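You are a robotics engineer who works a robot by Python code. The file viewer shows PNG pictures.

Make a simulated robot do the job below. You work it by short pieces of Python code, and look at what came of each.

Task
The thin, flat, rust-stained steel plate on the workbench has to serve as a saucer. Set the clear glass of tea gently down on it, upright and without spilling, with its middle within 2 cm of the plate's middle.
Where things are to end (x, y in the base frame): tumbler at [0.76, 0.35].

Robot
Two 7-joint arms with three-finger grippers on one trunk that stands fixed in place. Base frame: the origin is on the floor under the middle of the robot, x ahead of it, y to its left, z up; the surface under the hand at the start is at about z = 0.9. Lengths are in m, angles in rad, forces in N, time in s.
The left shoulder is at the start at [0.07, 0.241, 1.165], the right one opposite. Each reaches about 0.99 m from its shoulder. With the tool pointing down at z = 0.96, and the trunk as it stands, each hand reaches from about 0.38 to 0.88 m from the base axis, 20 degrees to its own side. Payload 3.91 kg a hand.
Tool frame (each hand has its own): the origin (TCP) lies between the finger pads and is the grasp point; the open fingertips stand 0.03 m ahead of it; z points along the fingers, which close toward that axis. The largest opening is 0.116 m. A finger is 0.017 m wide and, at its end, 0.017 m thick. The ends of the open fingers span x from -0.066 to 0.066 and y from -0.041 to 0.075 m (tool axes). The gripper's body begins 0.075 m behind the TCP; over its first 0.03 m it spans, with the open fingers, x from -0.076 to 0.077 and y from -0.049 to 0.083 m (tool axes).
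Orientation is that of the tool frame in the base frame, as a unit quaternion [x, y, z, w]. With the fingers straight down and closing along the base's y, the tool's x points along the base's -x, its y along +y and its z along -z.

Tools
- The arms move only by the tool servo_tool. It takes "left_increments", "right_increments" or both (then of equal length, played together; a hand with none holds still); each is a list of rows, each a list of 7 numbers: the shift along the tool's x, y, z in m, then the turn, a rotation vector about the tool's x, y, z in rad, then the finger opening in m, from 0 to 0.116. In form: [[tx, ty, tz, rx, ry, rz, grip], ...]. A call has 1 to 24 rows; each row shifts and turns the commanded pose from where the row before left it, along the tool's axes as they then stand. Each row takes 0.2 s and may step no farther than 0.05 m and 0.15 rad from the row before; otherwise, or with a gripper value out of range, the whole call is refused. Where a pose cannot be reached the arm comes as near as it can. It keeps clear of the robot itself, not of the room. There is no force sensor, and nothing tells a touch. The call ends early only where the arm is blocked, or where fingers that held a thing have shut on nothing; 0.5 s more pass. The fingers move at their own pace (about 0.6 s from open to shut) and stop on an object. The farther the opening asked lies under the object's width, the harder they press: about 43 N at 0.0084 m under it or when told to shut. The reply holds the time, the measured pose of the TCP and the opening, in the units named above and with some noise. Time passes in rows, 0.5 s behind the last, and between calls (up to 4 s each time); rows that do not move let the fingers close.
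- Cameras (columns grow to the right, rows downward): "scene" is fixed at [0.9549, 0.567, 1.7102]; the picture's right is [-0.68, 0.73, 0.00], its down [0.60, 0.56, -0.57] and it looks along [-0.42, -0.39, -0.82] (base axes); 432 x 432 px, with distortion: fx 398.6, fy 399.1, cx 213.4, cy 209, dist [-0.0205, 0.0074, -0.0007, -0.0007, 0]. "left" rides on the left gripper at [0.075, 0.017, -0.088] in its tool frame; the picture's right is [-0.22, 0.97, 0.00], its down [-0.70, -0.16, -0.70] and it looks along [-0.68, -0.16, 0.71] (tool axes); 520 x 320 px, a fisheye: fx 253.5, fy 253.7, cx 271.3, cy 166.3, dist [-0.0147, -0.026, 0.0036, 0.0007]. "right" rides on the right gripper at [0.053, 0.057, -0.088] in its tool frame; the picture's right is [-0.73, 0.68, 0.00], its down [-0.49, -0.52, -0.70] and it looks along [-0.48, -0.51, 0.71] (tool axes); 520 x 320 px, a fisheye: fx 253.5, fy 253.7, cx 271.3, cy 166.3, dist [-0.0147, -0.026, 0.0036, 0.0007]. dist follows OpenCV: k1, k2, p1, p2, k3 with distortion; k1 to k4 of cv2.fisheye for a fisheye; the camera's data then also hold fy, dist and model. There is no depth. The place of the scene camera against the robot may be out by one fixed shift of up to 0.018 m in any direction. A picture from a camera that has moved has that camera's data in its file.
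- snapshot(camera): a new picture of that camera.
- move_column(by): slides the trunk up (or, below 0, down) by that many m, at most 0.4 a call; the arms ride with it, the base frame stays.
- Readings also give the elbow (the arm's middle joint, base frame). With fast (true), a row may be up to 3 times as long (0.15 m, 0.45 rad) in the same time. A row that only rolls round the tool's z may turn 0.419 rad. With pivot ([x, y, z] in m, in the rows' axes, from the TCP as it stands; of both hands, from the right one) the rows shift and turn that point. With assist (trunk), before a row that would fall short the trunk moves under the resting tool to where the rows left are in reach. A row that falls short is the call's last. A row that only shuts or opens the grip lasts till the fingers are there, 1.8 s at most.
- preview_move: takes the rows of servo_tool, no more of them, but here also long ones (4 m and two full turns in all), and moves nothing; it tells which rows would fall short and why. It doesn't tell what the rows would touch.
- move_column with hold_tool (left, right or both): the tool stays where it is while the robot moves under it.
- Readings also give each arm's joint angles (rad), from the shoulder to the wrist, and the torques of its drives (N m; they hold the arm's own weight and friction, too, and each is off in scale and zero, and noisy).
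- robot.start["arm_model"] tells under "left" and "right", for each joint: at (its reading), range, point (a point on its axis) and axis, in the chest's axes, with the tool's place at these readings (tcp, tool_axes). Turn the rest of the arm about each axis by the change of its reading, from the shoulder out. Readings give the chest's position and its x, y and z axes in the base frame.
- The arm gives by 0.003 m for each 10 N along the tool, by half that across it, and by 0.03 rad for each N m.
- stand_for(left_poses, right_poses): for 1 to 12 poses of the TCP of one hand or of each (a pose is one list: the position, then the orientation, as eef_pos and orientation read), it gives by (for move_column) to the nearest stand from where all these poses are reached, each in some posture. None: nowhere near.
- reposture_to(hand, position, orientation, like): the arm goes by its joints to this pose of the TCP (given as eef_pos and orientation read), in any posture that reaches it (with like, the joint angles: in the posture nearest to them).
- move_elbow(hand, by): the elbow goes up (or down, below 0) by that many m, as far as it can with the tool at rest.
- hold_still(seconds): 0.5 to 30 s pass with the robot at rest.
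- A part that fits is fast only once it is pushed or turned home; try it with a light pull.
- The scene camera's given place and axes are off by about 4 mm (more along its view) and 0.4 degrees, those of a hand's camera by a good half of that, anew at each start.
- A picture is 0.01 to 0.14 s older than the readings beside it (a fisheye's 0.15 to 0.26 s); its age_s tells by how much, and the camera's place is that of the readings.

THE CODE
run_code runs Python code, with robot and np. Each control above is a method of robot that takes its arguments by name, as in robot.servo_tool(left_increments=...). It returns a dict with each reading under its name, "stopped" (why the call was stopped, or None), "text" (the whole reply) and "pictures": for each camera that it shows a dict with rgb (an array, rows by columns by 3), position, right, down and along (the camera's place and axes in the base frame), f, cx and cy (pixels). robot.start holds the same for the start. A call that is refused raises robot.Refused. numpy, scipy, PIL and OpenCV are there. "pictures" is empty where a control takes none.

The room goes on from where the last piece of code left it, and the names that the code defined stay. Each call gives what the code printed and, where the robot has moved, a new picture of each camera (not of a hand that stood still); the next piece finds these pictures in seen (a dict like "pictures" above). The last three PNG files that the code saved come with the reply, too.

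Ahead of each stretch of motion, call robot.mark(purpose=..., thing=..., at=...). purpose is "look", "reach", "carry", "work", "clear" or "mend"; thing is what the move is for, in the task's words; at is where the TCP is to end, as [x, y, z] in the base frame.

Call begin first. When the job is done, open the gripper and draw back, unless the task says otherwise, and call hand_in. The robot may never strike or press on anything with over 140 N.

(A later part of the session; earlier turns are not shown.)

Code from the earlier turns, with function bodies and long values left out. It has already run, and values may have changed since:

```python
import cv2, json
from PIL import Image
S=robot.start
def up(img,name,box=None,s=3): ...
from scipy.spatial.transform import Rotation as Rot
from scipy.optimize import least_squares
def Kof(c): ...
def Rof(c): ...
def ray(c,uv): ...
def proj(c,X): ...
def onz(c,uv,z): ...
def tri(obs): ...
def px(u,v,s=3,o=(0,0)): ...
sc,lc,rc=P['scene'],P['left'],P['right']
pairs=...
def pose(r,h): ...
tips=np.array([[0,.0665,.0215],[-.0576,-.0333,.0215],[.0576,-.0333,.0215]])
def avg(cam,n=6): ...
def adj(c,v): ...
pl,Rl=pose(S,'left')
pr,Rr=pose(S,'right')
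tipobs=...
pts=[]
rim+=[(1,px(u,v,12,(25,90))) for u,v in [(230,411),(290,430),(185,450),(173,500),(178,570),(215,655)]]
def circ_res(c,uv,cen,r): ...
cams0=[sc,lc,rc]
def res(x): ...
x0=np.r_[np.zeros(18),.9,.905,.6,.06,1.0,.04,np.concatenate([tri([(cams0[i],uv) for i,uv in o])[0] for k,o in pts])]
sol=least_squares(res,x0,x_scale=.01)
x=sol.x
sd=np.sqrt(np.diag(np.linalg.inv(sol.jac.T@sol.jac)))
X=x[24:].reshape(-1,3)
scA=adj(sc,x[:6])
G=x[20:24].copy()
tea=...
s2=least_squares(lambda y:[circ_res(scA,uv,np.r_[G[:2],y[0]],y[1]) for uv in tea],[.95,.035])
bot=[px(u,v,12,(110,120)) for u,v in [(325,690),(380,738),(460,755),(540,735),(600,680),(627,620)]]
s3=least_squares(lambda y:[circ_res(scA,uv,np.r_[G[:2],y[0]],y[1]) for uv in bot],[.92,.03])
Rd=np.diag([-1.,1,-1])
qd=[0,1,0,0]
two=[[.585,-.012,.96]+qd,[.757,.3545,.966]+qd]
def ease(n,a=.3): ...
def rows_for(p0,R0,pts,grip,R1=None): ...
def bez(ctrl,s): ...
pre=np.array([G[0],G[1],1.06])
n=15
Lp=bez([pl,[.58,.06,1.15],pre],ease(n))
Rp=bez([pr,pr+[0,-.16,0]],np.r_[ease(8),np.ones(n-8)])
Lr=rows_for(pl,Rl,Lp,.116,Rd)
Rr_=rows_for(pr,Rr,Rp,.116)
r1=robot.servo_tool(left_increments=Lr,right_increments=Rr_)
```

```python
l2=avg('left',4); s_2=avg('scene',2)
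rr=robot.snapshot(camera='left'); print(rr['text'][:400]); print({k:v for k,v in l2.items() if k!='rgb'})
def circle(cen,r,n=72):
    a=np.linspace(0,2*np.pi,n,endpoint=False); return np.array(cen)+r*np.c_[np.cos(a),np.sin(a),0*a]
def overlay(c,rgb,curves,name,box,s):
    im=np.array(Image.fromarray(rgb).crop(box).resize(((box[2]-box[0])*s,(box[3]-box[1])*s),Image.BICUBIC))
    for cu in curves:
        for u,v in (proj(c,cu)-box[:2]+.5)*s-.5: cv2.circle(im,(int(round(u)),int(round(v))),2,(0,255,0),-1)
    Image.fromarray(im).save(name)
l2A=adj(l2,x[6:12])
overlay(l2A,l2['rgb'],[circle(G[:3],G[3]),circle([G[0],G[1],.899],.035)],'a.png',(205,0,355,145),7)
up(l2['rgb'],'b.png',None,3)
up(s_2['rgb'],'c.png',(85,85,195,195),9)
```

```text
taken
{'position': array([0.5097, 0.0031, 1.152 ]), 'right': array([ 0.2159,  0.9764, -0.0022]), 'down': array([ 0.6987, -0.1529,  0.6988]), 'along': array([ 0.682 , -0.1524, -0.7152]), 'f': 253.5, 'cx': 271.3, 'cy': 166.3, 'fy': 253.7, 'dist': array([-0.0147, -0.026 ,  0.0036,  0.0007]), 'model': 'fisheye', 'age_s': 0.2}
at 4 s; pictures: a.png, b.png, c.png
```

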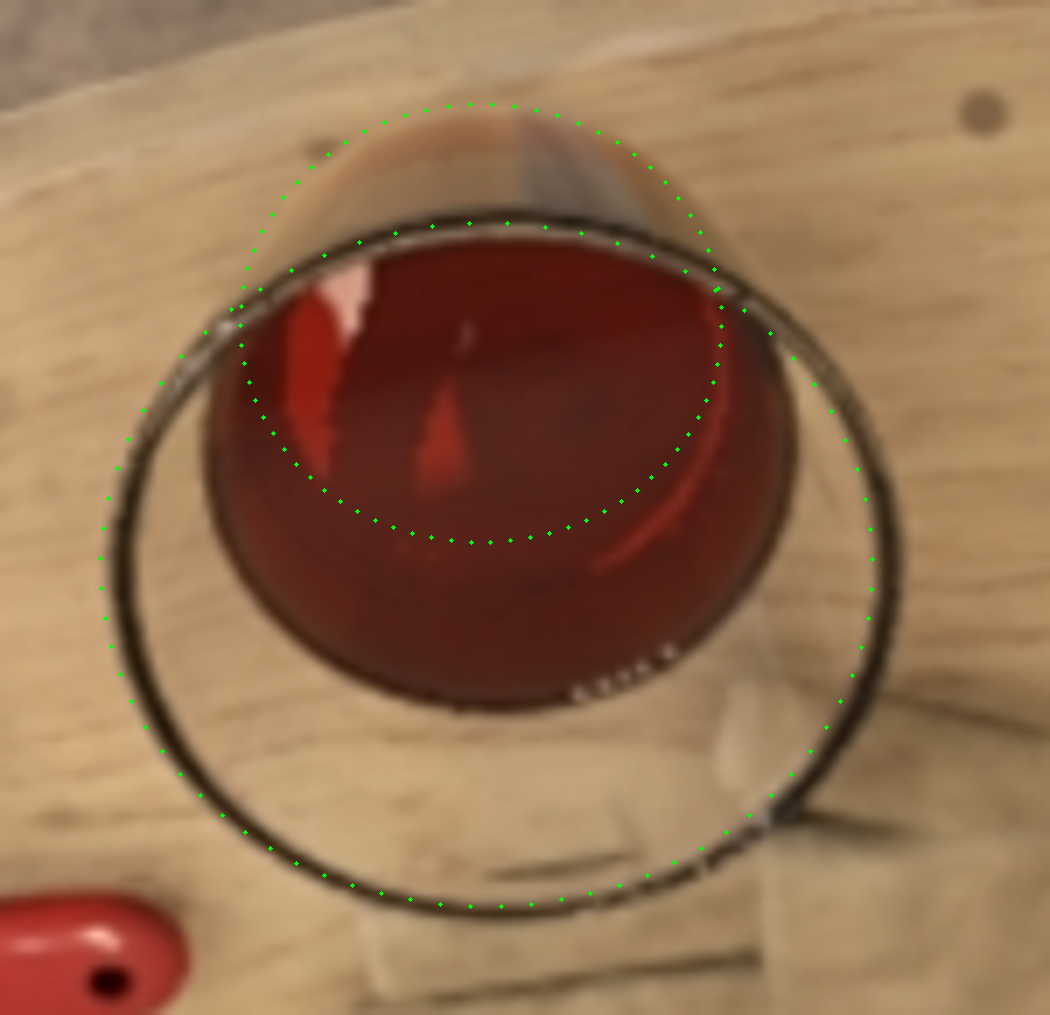

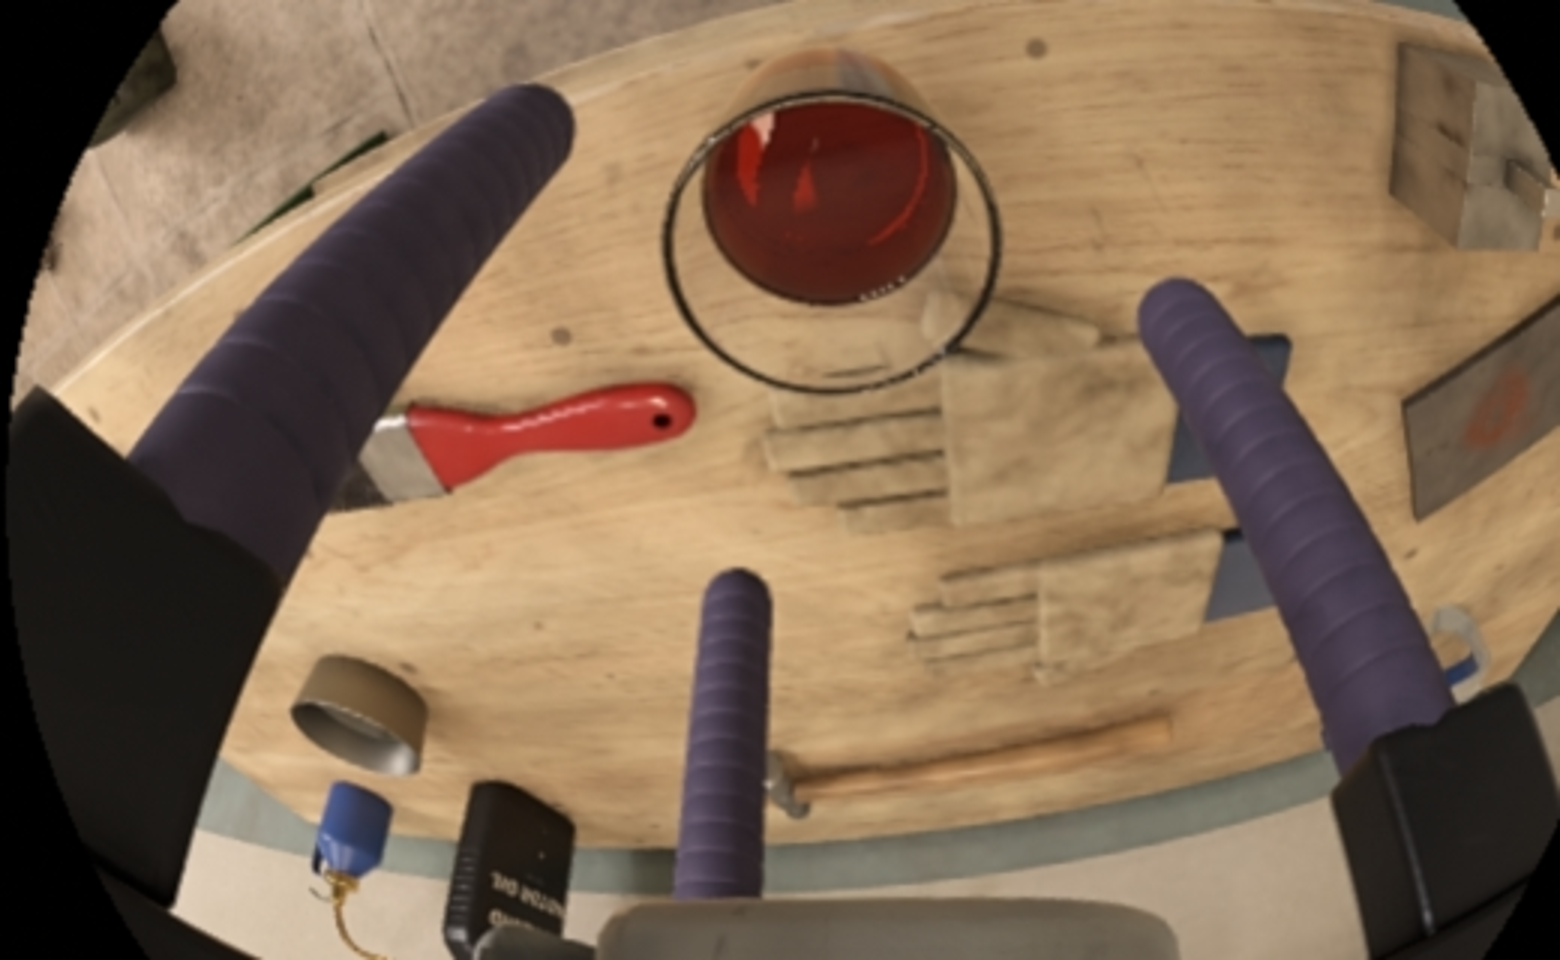

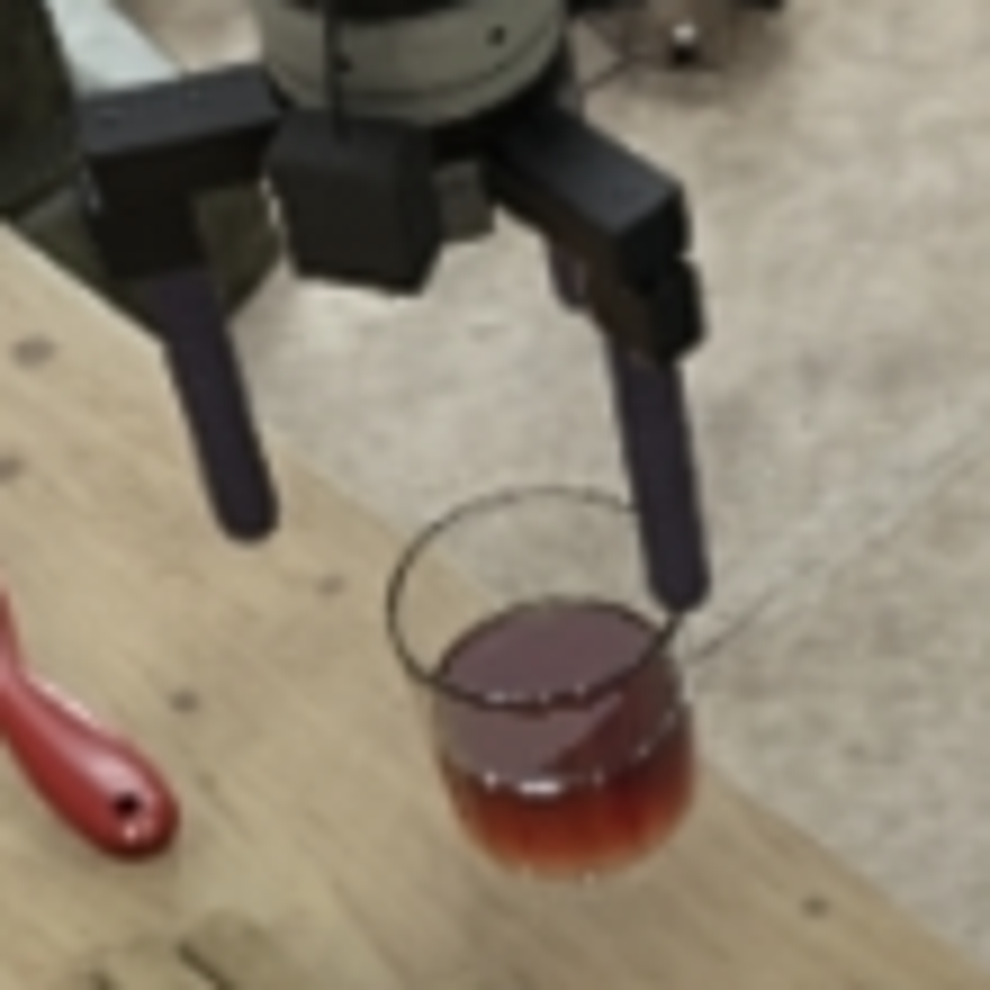

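```python
p1,R1=pose(r1,'left')
rim+=[(3,px(u,v,7,(205,0))) for u,v in [(122,570),(140,445),(300,272),(400,230),(510,217),(640,238),(760,305),(868,450),(890,570),(865,700),(790,810),(660,885),(500,914),(330,880),(210,795),(145,690)]]
tipobs+=[(0,p1+R1@tips[0],px(678,580,9,(85,85))),(0,p1+R1@tips[1],px(248,513,9,(85,85)))]
pts[14][1].append((3,px(561,336))); pts[17][1].append((3,px(662,420)))
pts[0][1].append((3,px(1406,405))); pts[3][1].append((3,px(1419,520))); pts[7][1].append((3,px(1410,553)))
pts.append(('table',[(0,px(787,788,12,(110,120))),(3,px(1036,48))]))
cams0=[sc,lc,rc,l2]
def res2(x):
    cs=[adj(sc,x[:6]),adj(lc,x[6:12]),adj(rc,x[12:18]),adj(l2,x[6:12]+x[24:30])]
    r=list(x[:3]/.012)+list(x[3:6]/.005)+list(x[24:27]/.0005)+list(x[27:30]/.001)
    for i in (1,2): r+=list(x[6*i:6*i+3]/.002)+list(x[6*i+3:6*i+6]/.004)
    zt,zp=x[18:20]; g=x[20:24]; X=x[30:].reshape(-1,3)
    for ci,p,uv in tipobs: r+=list((proj(cs[ci],p)[0]-uv)/.7)
    for (k,o),p in zip(pts,X):
        for ci,uv in o: r+=list((proj(cs[ci],p)[0]-uv)/.5)
        if k=='table': r.append((p[2]-zt)/.0003)
        if k=='plate': r.append((p[2]-zp)/.0003)
    for ci,uv in rim: r.append(circ_res(cs[ci],uv,g[:3],g[3])/.5)
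    return np.array(r)
y0=np.r_[x[:24],np.zeros(6),np.concatenate([tri([(cams0[i],uv) for i,uv in o])[0] for k,o in pts])]
sol=least_squares(res2,y0,x_scale=.01); y=sol.x
sd=np.sqrt(np.diag(np.linalg.inv(sol.jac.T@sol.jac)))
print(y[:18].reshape(3,6),'\nz',y[18:20],sd[18:20],'\nglass',y[20:24],sd[20:24],np.sqrt(np.mean(sol.fun**2)),np.abs(sol.fun).max())
X=y[30:].reshape(-1,3); PL=X[:4].mean(0); print('plate',PL)
G=y[20:24].copy(); scA=adj(sc,y[:6]); ZT,ZP=y[18:20]
print('block top corners',[onz(scA,px(*u),X[11][2]) for u in [(608,678),(666,722),(727,665),(668,625)]])
print(R1)
```

```text
[[ 0.0044  0.0039 -0.0111 -0.005  -0.0013 -0.004 ]
 [-0.0007 -0.0006  0.0003  0.0015 -0.0001 -0.0023]
 [ 0.003   0.0004  0.0012 -0.0013  0.0006  0.001 ]] 
z [0.9    0.9067] [0.0015 0.0015] 
glass [ 0.5858 -0.011   0.9917  0.0391] [0.0009 0.001  0.0012 0.0002] 0.48671305499683615 1.9526905984587308
plate [0.7565 0.3542 0.9067]
block top corners [array([0.6269, 0.2225, 0.9503]), array([0.6256, 0.2797, 0.9503]), array([0.558 , 0.2799, 0.9503]), array([0.5609, 0.2229, 0.9503])]
[[-1.    -0.008 -0.002]
 [-0.008  1.    -0.002]
 [ 0.002 -0.002 -1.   ]]
at 4 s; pictures: none, as the robot has not moved
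```

```python
gp=np.array([G[0],G[1],.967])
robot.mark(purpose="reach",thing="clear glass of tea",at=[float(v) for v in gp])
path=bez([p1,[G[0],G[1],1.03],gp],ease(7,.4))
rows=rows_for(p1,R1,path,.116)+[[0,0,0,0,0,0,g] for g in (.096,.084,.075,.075)]
r2=robot.servo_tool(left_increments=rows)
print(r2['stopped'],r2['text'])
```

```text
None time: 12.0
left_eef_pos: [0.584, -0.0105, 0.9662]
left_orientation: [-0.004, 1.0, -0.001, 0.0]
left_width: 0.08
left_joint angles: [2.482, -0.201, 0.428, 1.632, 0.108, -0.97, 0.824]
left_joint torques: [25.24, 8.64, 0.22, -8.03, -0.38, -0.12, 0.25]
left_elbow: [0.3165, 0.153, 1.4332]
right_eef_pos: [0.5734, -0.2839, 1.1536]
right_orientation: [0.001, 1.0, 0.0, 0.0]
right_width: 0.1159
right_joint angles: [2.857, 0.297, 0.148, 1.719, 0.049, -1.408, 0.602]
right_joint torques: [14.83, -5.33, 2.79, -7.74, 0.1, 0.03, -0.13]
right_elbow: [0.2009, -0.3458, 1.4967]
left joints allow a turn about the tool's z of: [5.411, -0.175]
trunk travel left (down, up): [-0.702, 0.138]
chest position: [0.0036, -0.0019, 1.1642]
chest axes: [[1.0, 0.0, -0.0039], [0.0, 1.0, 0.0013], [0.0039, -0.0013, 1.0]]
at 12 s; pictures: scene, left
```

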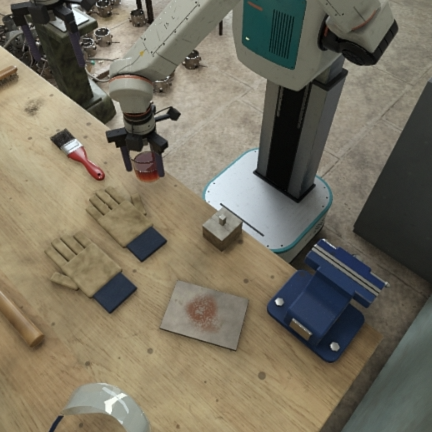

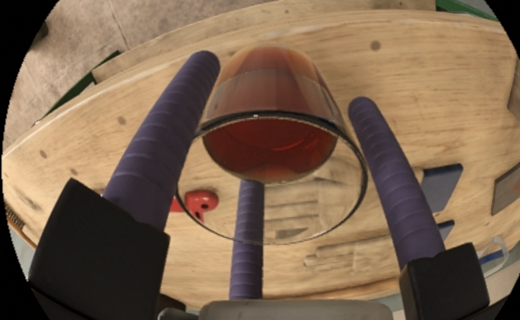

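```python
l3=avg('left',3); s3_=avg('scene',2)
p2,R2=pose(r2,'left')
l3A=adj(l3,y[6:12])
overlay(l3A,l3['rgb'],[circle([p2[0],p2[1],G[2]],G[3]),circle([p2[0],p2[1],ZT],.035),circle([p2[0],p2[1],.951],.036)],'a.png',(160,30,390,260),5)
overlay(scA,s3_['rgb'],[circle([p2[0],p2[1],G[2]],G[3]),circle([p2[0],p2[1],.911],.0337)],'b.png',(110,120,190,200),12)
above=np.array([PL[0]+.001,PL[1]-.001,p2[2]+(ZP-ZT)+.02])
ctrl=[p2,p2+[0,0,.085],p2+[.02,.02,.11],above+[-.01,-.04,.085],above+[0,0,.06],above]
cp=bez(ctrl,ease(24,.33))
print(np.c_[cp,cp[:,2]-(p2[2]-ZT),np.linalg.norm(np.diff(np.r_[[p2],cp],axis=0),axis=1)])
print('acc',np.abs(np.diff(np.r_[[p2,p2],cp,[above]],2,axis=0)).max(0)/.04)
crow=rows_for(p2,R2,cp,.075)
print(robot.preview_move(left_increments=crow)['text'])
```

```text
[[ 0.584  -0.0105  0.9671  0.9009  0.0009]
 [ 0.584  -0.0105  0.9716  0.9055  0.0045]
 [ 0.5843 -0.0101  0.981   0.9149  0.0094]
 [ 0.5856 -0.0083  0.9955  0.9293  0.0146]
 [ 0.5896 -0.0017  1.0135  0.9473  0.0196]
 [ 0.5979  0.0131  1.0302  0.964   0.0238]
 [ 0.6091  0.0342  1.0424  0.9762  0.0269]
 [ 0.6216  0.0584  1.0506  0.9844  0.0285]
 [ 0.6342  0.0835  1.056   0.9899  0.0286]
 [ 0.6468  0.109   1.0596  0.9935  0.0286]
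 [ 0.6593  0.1347  1.0619  0.9957  0.0286]
 [ 0.6717  0.1605  1.063   0.9969  0.0286]
 [ 0.6839  0.1863  1.0631  0.997   0.0286]
 [ 0.6961  0.2122  1.0623  0.9961  0.0286]
 [ 0.708   0.2382  1.0603  0.9942  0.0286]
 [ 0.7198  0.2641  1.057   0.9909  0.0286]
 [ 0.7312  0.2897  1.052   0.9859  0.0285]
 [ 0.7416  0.3134  1.0447  0.9786  0.0269]
 [ 0.7499  0.3333  1.0344  0.9682  0.0239]
 [ 0.7551  0.3464  1.0209  0.9548  0.0195]
 [ 0.7571  0.3518  1.0075  0.9414  0.0146]
 [ 0.7575  0.3531  0.9983  0.9321  0.0094]
 [ 0.7575  0.3532  0.9937  0.9276  0.0045]
 [ 0.7575  0.3532  0.9928  0.9267  0.0009]]
acc [0.1059 0.203  0.1269]
every row is in reach
at 12 s; pictures: scene, a.png, b.png
```

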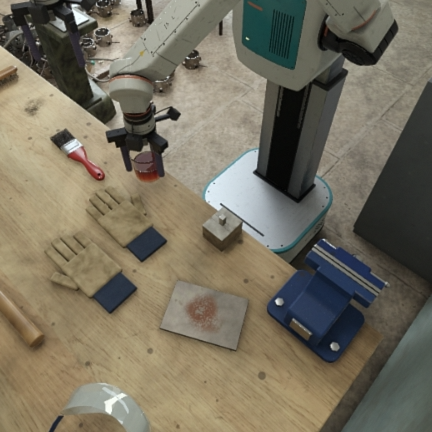

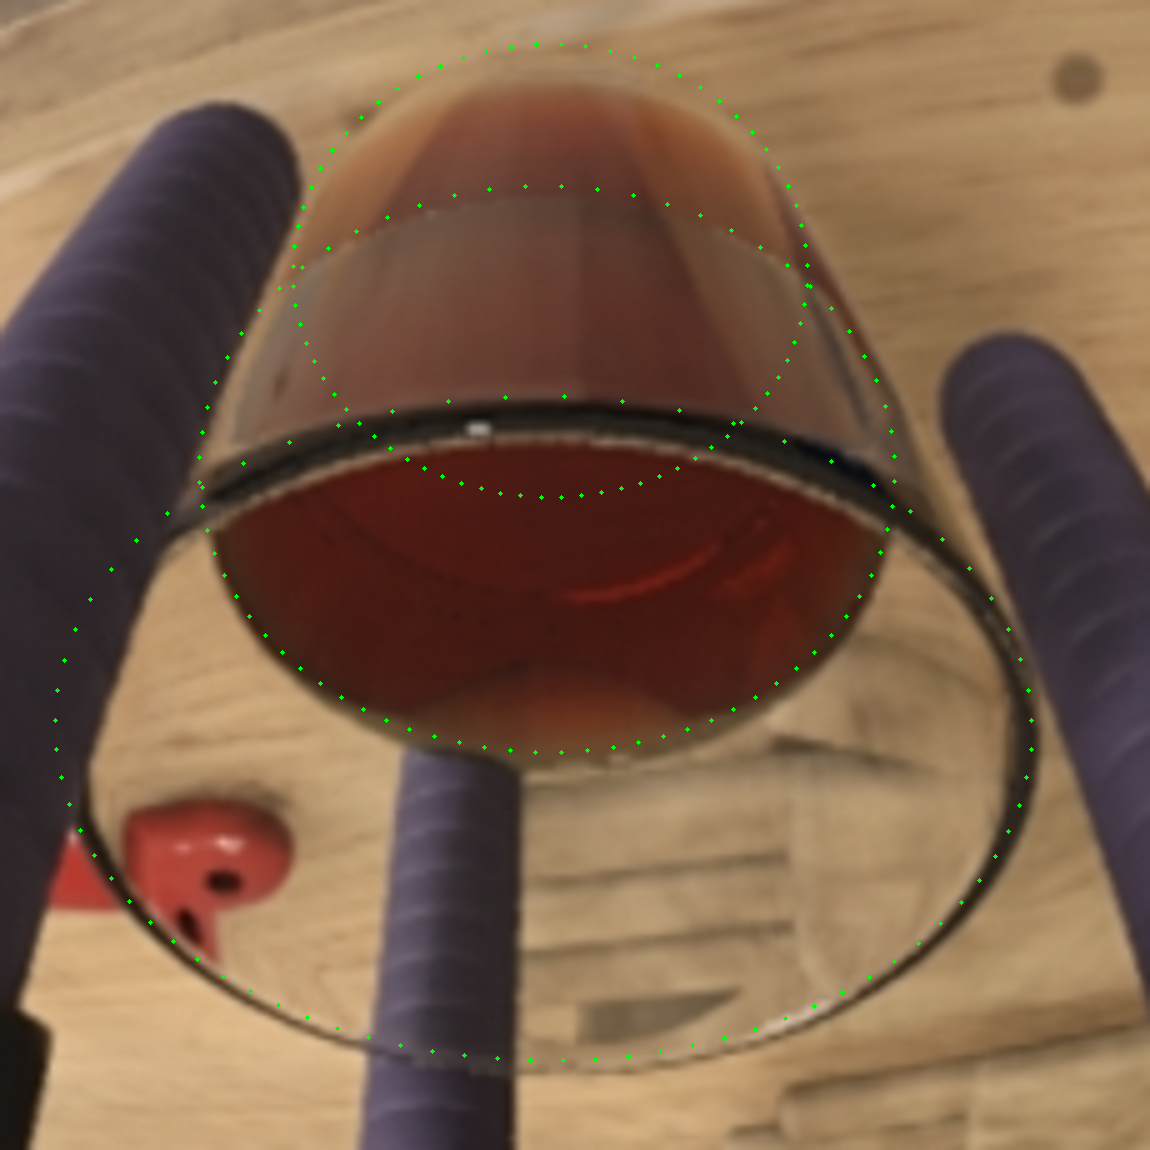

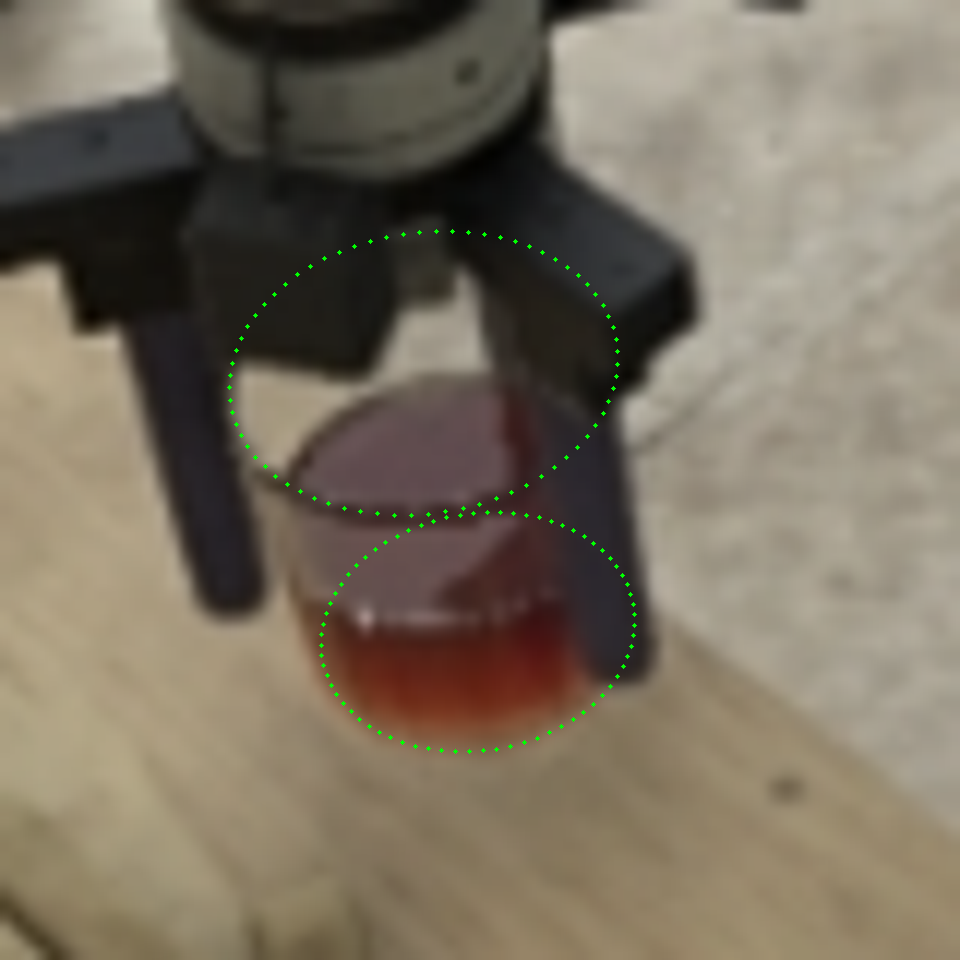

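```python
goal=np.array([PL[0]+.001,PL[1]-.001,p2[2]+(ZP-ZT)])
robot.mark(purpose="carry",thing="clear glass of tea",at=[float(v) for v in goal])
lift=p2+np.outer([.003,.012,.025,.035],[0,0,1])
r3=robot.servo_tool(left_increments=rows_for(p2,R2,lift,.075))
c=r3['pictures'].get('left') or robot.snapshot(camera='left')['pictures']['left']
def rimrow(im):
    g=im[100:130,264:284,0].astype(float).mean(1); return 100+int(np.argmin(g))
print(r3['stopped'],r3['left_eef_pos'],r3['left_width'],r3['left_joint torques'],rimrow(l3['rgb']),rimrow(c['rgb']))
if r3['stopped'] is None and r3['left_width']>.078 and abs(rimrow(l3['rgb'])-rimrow(c['rgb']))<=2:
    q=lift[-1]
    cp=bez([q,q+[0,0,.05],q+[.03,.04,.075],above+[-.01,-.04,.08],above+[0,0,.055],above],ease(22,.3))
    r4=robot.servo_tool(left_increments=rows_for(q,R2,cp,.075))
    print(r4['stopped'],r4['text'])
```

```text
None [0.5857, -0.0084, 1.0018] 0.0783 [26.47, 9.59, 1.37, -9.72, -0.26, -0.03, 0.23] 112 104
at 13 s; pictures: scene, left
```

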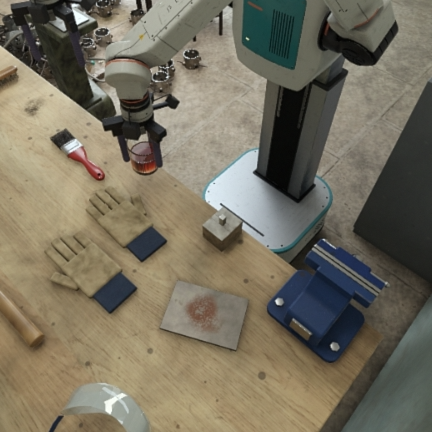

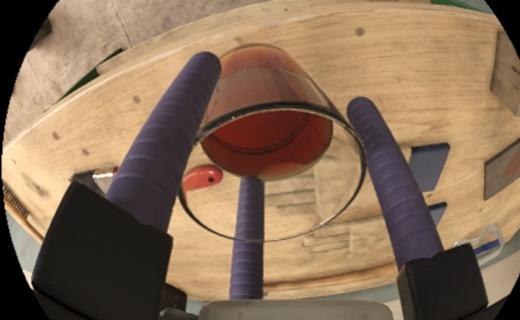

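```python
l4=seen['left']; s4=seen['scene']
l5=robot.snapshot(camera='left')['pictures']['left']
print(rimrow(c['rgb']),rimrow(l4['rgb']),rimrow(l5['rgb']))
print(r3['text'])
p3,R3=pose(r3,'left'); dz=p3[2]-p2[2]
l5A=adj(l5,y[6:12])
overlay(l5A,l5['rgb'],[circle([p3[0],p3[1],G[2]+dz],G[3]),circle([p3[0],p3[1],ZT+dz],.035),circle([p3[0],p3[1],.951+dz],.036)],'a.png',(160,30,390,260),5)
overlay(scA,s4['rgb'],[circle([p3[0],p3[1],G[2]+dz],G[3]),circle([p3[0],p3[1],.911+dz],.0337)],'b.png',(110,115,190,195),12)
up(c['rgb'],'c.png',(160,30,390,260),5)
```

```text
104 104 104
time: 13.2
left_eef_pos: [0.5857, -0.0084, 1.0018]
left_orientation: [-0.004, 1.0, -0.002, 0.0]
left_width: 0.0783
left_joint angles: [2.536, -0.18, 0.443, 1.62, 0.143, -1.052, 0.843]
left_joint torques: [26.47, 9.59, 1.37, -9.72, -0.26, -0.03, 0.23]
left_elbow: [0.3011, 0.1615, 1.4464]
right_eef_pos: [0.573, -0.2841, 1.1541]
right_orientation: [0.001, 1.0, 0.0, 0.0]
right_width: 0.1159
right_joint angles: [2.861, 0.298, 0.148, 1.721, 0.051, -1.41, 0.602]
right_joint torques: [14.4, -5.36, 3.0, -7.98, 0.07, -0.08, -0.08]
right_elbow: [0.2009, -0.3458, 1.4967]
left joints allow a turn about the tool's z of: [5.411, -0.349]
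trunk travel left (down, up): [-0.702, 0.138]
chest position: [0.0059, -0.0013, 1.1651]
chest axes: [[1.0, 0.0, -0.0041], [0.0, 1.0, 0.0011], [0.0041, -0.0011, 1.0]]
at 13 s; pictures: a.png, b.png, c.png
```

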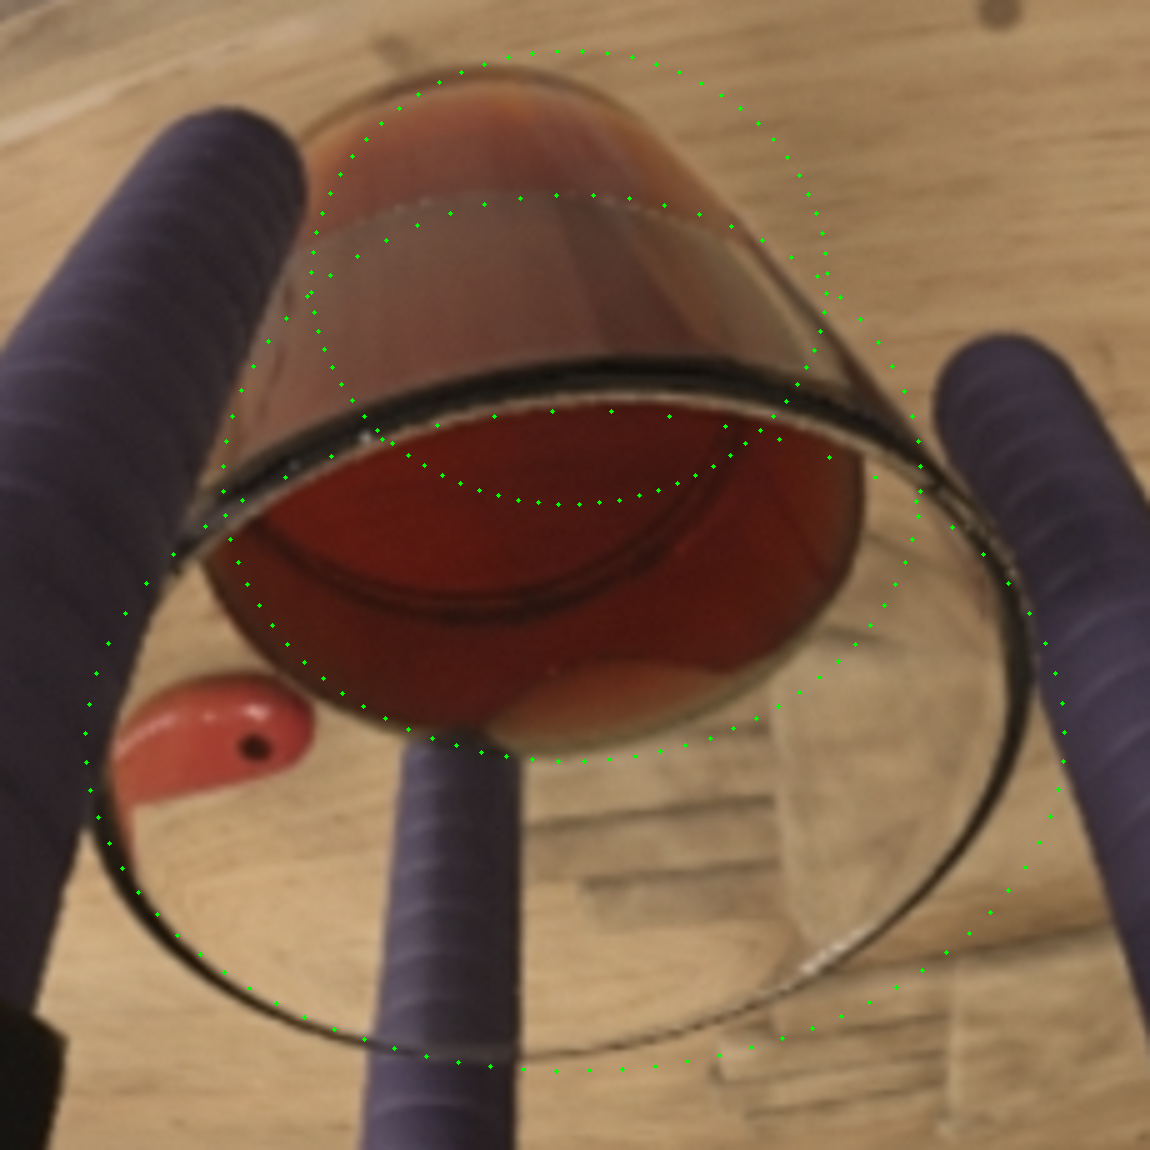

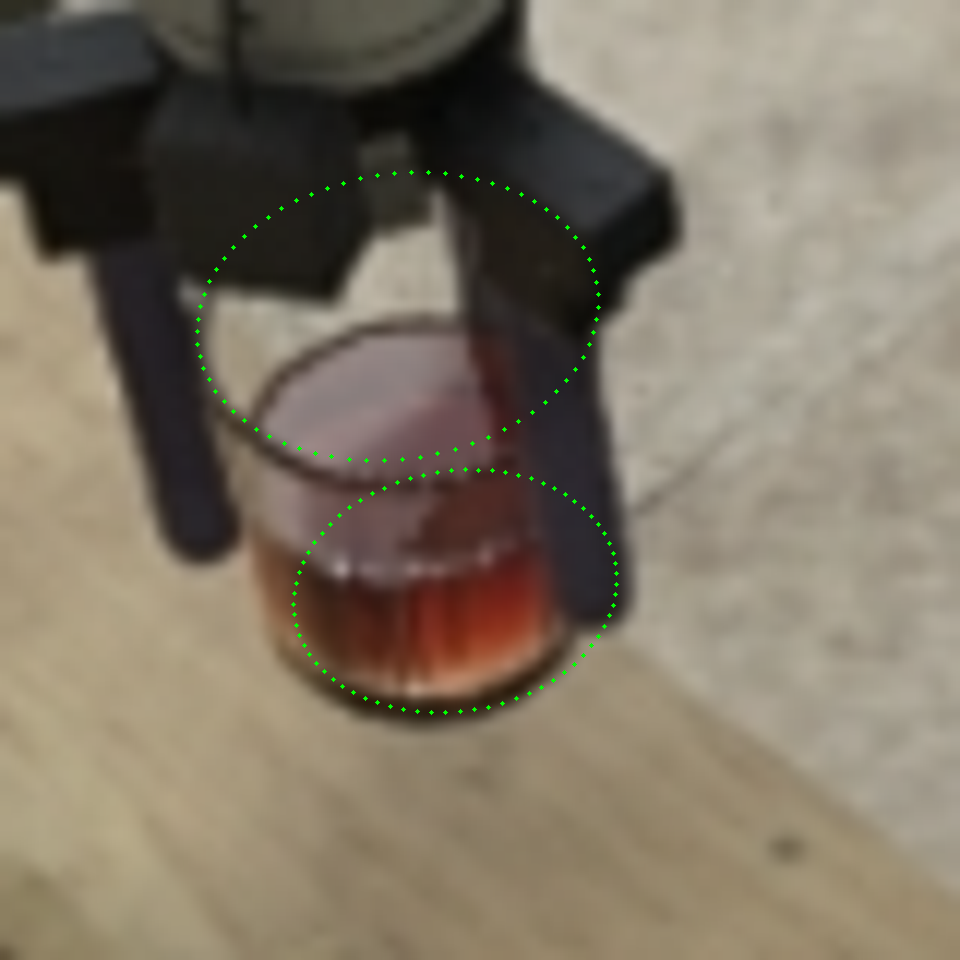

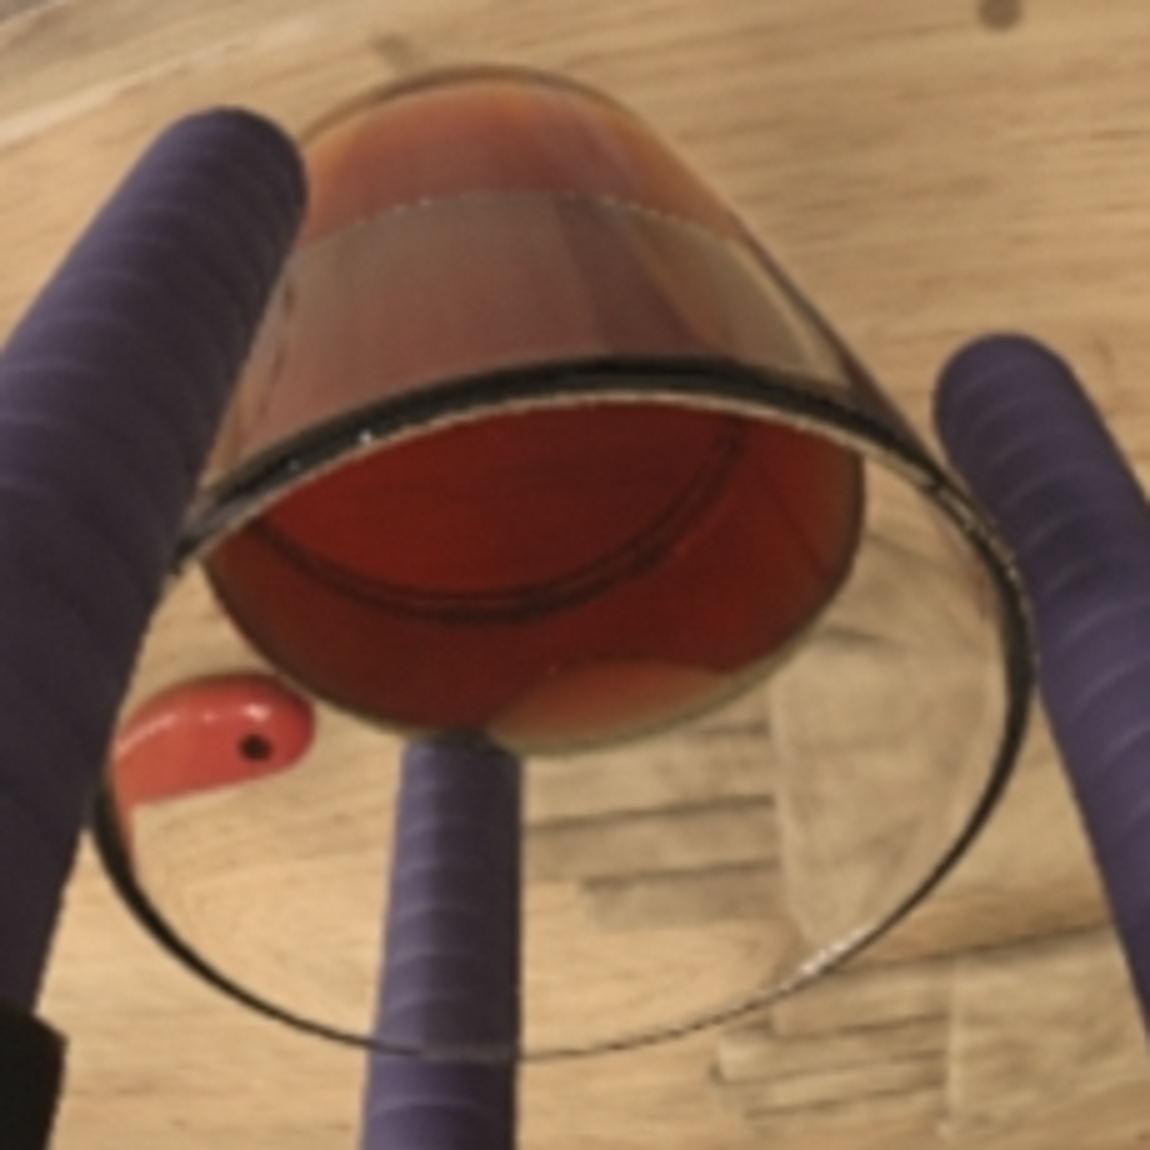

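```python
from scipy.ndimage import map_coordinates, gaussian_filter
def ring(cen,ax,r,n=360):
    ax=ax/np.linalg.norm(ax); u=np.cross([0,1,0],ax); u/=np.linalg.norm(u); v=np.cross(ax,u)
    a=np.linspace(0,2*np.pi,n,endpoint=False)[:,None]; return cen+r*(np.cos(a)*u+np.sin(a)*v)
def dcurve(c,C,uvs):
    Q=proj(c,C); out=[]
    for uv in uvs:
        i=np.argmin(((Q-uv)**2).sum(1)); t=Q[(i+1)%len(Q)]-Q[i-1]; t/=np.linalg.norm(t); e=np.array(uv)-Q[i]; out.append(t[0]*e[1]-t[1]*e[0])
    return out
o5=lambda L:[px(u,v,5,(160,30)) for u,v in L]
rim5=o5([(215,507),(290,460),(400,412),(500,385),(620,372),(740,382),(850,420),(940,485),(1005,580),(1022,670),(1005,775),(950,868),(870,940),(750,1008),(620,1046),(500,1056),(370,1042),(270,1008),(180,945),(125,880),(100,815)])
rim3=o5([(215,495),(300,455),(420,422),(540,413),(680,423),(800,455),(880,495),(965,570),(1012,660),(1027,750),(1005,850),(945,932),(850,1000),(700,1055),(560,1072),(380,1052),(270,1012),(170,945),(110,875),(85,820)])
def fitrim(c,uvs,p0,r=G[3]):
    s=least_squares(lambda w:dcurve(c,ring(w[:3],np.r_[w[3:5],1],r),uvs),np.r_[p0,0,0],x_scale=[.01]*3+[.1]*2,diff_step=None)
    return s.x,np.sqrt(np.mean(s.fun**2))
w3,e3=fitrim(l3A,rim3,p2+[0,0,.025]); w5,e5=fitrim(l5A,rim5,p3+[0,0,.025])
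print('before',w3[:3]-p2,np.degrees(w3[3:]),e3); print('after',w5[:3]-p3,np.degrees(w5[3:]),e5)
bot5=o5([(310,135),(380,88),(480,68),(570,82),(630,115)])
botS=[px(u,v,12,(110,115)) for u,v in [(275,660),(330,708),(420,728),(510,705),(570,650)]]
rimS=[px(u,v,12,(110,115)) for u,v in [(225,420),(290,465),(380,487),(470,478)]]
H=G[2]-ZT
def f(w):
    ax=np.r_[w[3:5],1]; ax/=np.linalg.norm(ax); B=ring(w[:3]-(H-.001)*ax,ax,w[5]); T=ring(w[:3],ax,G[3])
    return dcurve(l5A,T,rim5)+dcurve(l5A,B,bot5)+dcurve(scA,B,botS)+dcurve(scA,T,rimS)
s=least_squares(f,np.r_[w5,.034],x_scale=[.01]*3+[.1]*2+[.01]); print(s.x[:3]-p3,np.degrees(s.x[3:5]),s.x[5],s.fun)
wG=s.x
```

```text
before [0.0017 0.0002 0.0252] [-1.3083  0.5346] 0.4677331764248639
after [ 0.001  -0.0003  0.021 ] [-1.0649  7.6095] 0.398523554949229
[ 0.0006 -0.0003  0.0214] [-0.2439  7.8237] 0.03506188432070706 [ 0.9481 -0.0058 -0.4942 -0.3603  0.1115  0.5863  0.3152 -0.4723 -0.8162
 -0.9553  0.1155  0.7261  0.4895  0.655   0.5117  0.1932  0.1065 -0.0011
 -0.7643 -0.6375 -1.0745  0.0944  0.8602  0.5429  0.1412 -0.7541 -0.5493
 -0.7691 -0.9017 -0.8747 -0.5269  0.2657 -0.0068 -0.0475  0.097 ]
at 13 s; pictures: none, as the robot has not moved
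```

```python
Rc=Rot.from_rotvec([np.radians(7.3),0,0]).as_matrix(); R4=Rc@R3
rim_t=R3.T@np.array([0,-.0003,.0211])
goal=np.array([PL[0]+.001,PL[1]-.001,ZP+H])-R4@rim_t
above=goal+[0,0,.02]; q=p3
cp=bez([q,q+[0,0,.05],q+[.03,.04,.078],above+[-.01,-.04,.08],above+[0,0,.055],above],ease(22,.3))
crow=rows_for(q,R3,cp,.0715,R4)
pv=robot.preview_move(left_increments=crow+[[*(R4.T@[0,0,-.025]).tolist(),0,0,0,.0715]])['text']; print(pv,goal)
if 'every row' in pv:
    robot.mark(purpose="carry",thing="clear glass of tea",at=[float(v) for v in goal])
    r4=robot.servo_tool(left_increments=crow)
    print(r4['stopped'],r4['text'])
```

```text
every row is in reach [0.7575 0.3562 0.9774]
None time: 18.5
left_eef_pos: [0.7597, 0.3546, 0.9975]
left_orientation: [-0.002, 0.998, 0.063, -0.002]
left_width: 0.078
left_joint angles: [2.19, 0.216, 0.126, 1.033, 0.009, -1.384, 0.445]
left_joint torques: [36.27, -4.93, 1.97, -10.6, -0.46, 0.05, 0.3]
left_elbow: [0.3838, 0.3162, 1.3477]
right_eef_pos: [0.574, -0.2826, 1.1541]
right_orientation: [0.001, 1.0, -0.001, 0.0]
right_width: 0.1159
right_joint angles: [2.862, 0.298, 0.147, 1.723, 0.051, -1.41, 0.602]
right_joint torques: [14.85, -5.38, 2.6, -7.94, 0.12, -0.04, -0.1]
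right_elbow: [0.1989, -0.3456, 1.4999]
left joints allow a turn about the tool's z of: [4.014, -2.967]
trunk travel left (down, up): [-0.702, 0.138]
chest position: [0.006, 0.0004, 1.1636]
chest axes: [[1.0, 0.0, -0.0049], [0.0, 1.0, -0.0003], [0.0049, 0.0003, 1.0]]
at 18 s; pictures: scene, left
```

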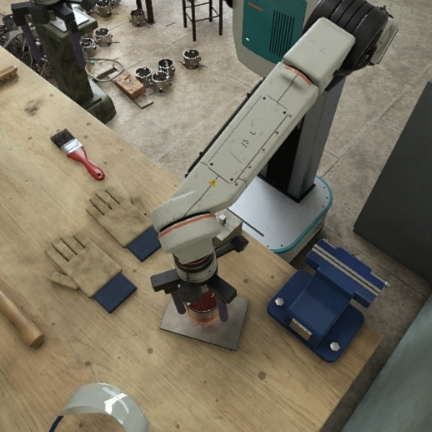

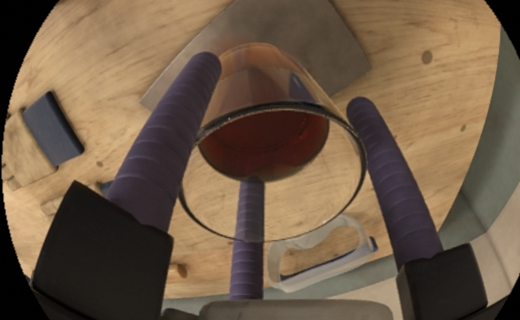

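```python
p4,R4m=pose(r4,'left'); l6=avg('left',3); s6=avg('scene',2); l6A=adj(l6,y[6:12])
cen=p4+R4m@R3.T@(wG[:3]-p3); ax=R4m@R3.T@np.r_[wG[3:5],1]; ax/=np.linalg.norm(ax)
print('rim',cen,'tilt',np.degrees(ax[:2]),'bottom',cen-H*ax)
edges=np.concatenate([np.linspace(X[i],X[(i+1)%4],14) for i in range(4)])
cur=[ring(cen,ax,G[3],60),ring(cen-H*ax,ax,.035,50),edges]
overlay(l6A,l6['rgb'],cur,'a.png',(120,0,440,260),4)
overlay(scA,s6['rgb'],cur,'b.png',(150,260,260,360),9)
up(l6['rgb'],'c.png',None,3)
```

```text
rim [0.7604 0.3516 1.0187] tilt [0.0324 0.3237] bottom [0.7603 0.351  0.9271]
at 18 s; pictures: a.png, b.png, c.png
```

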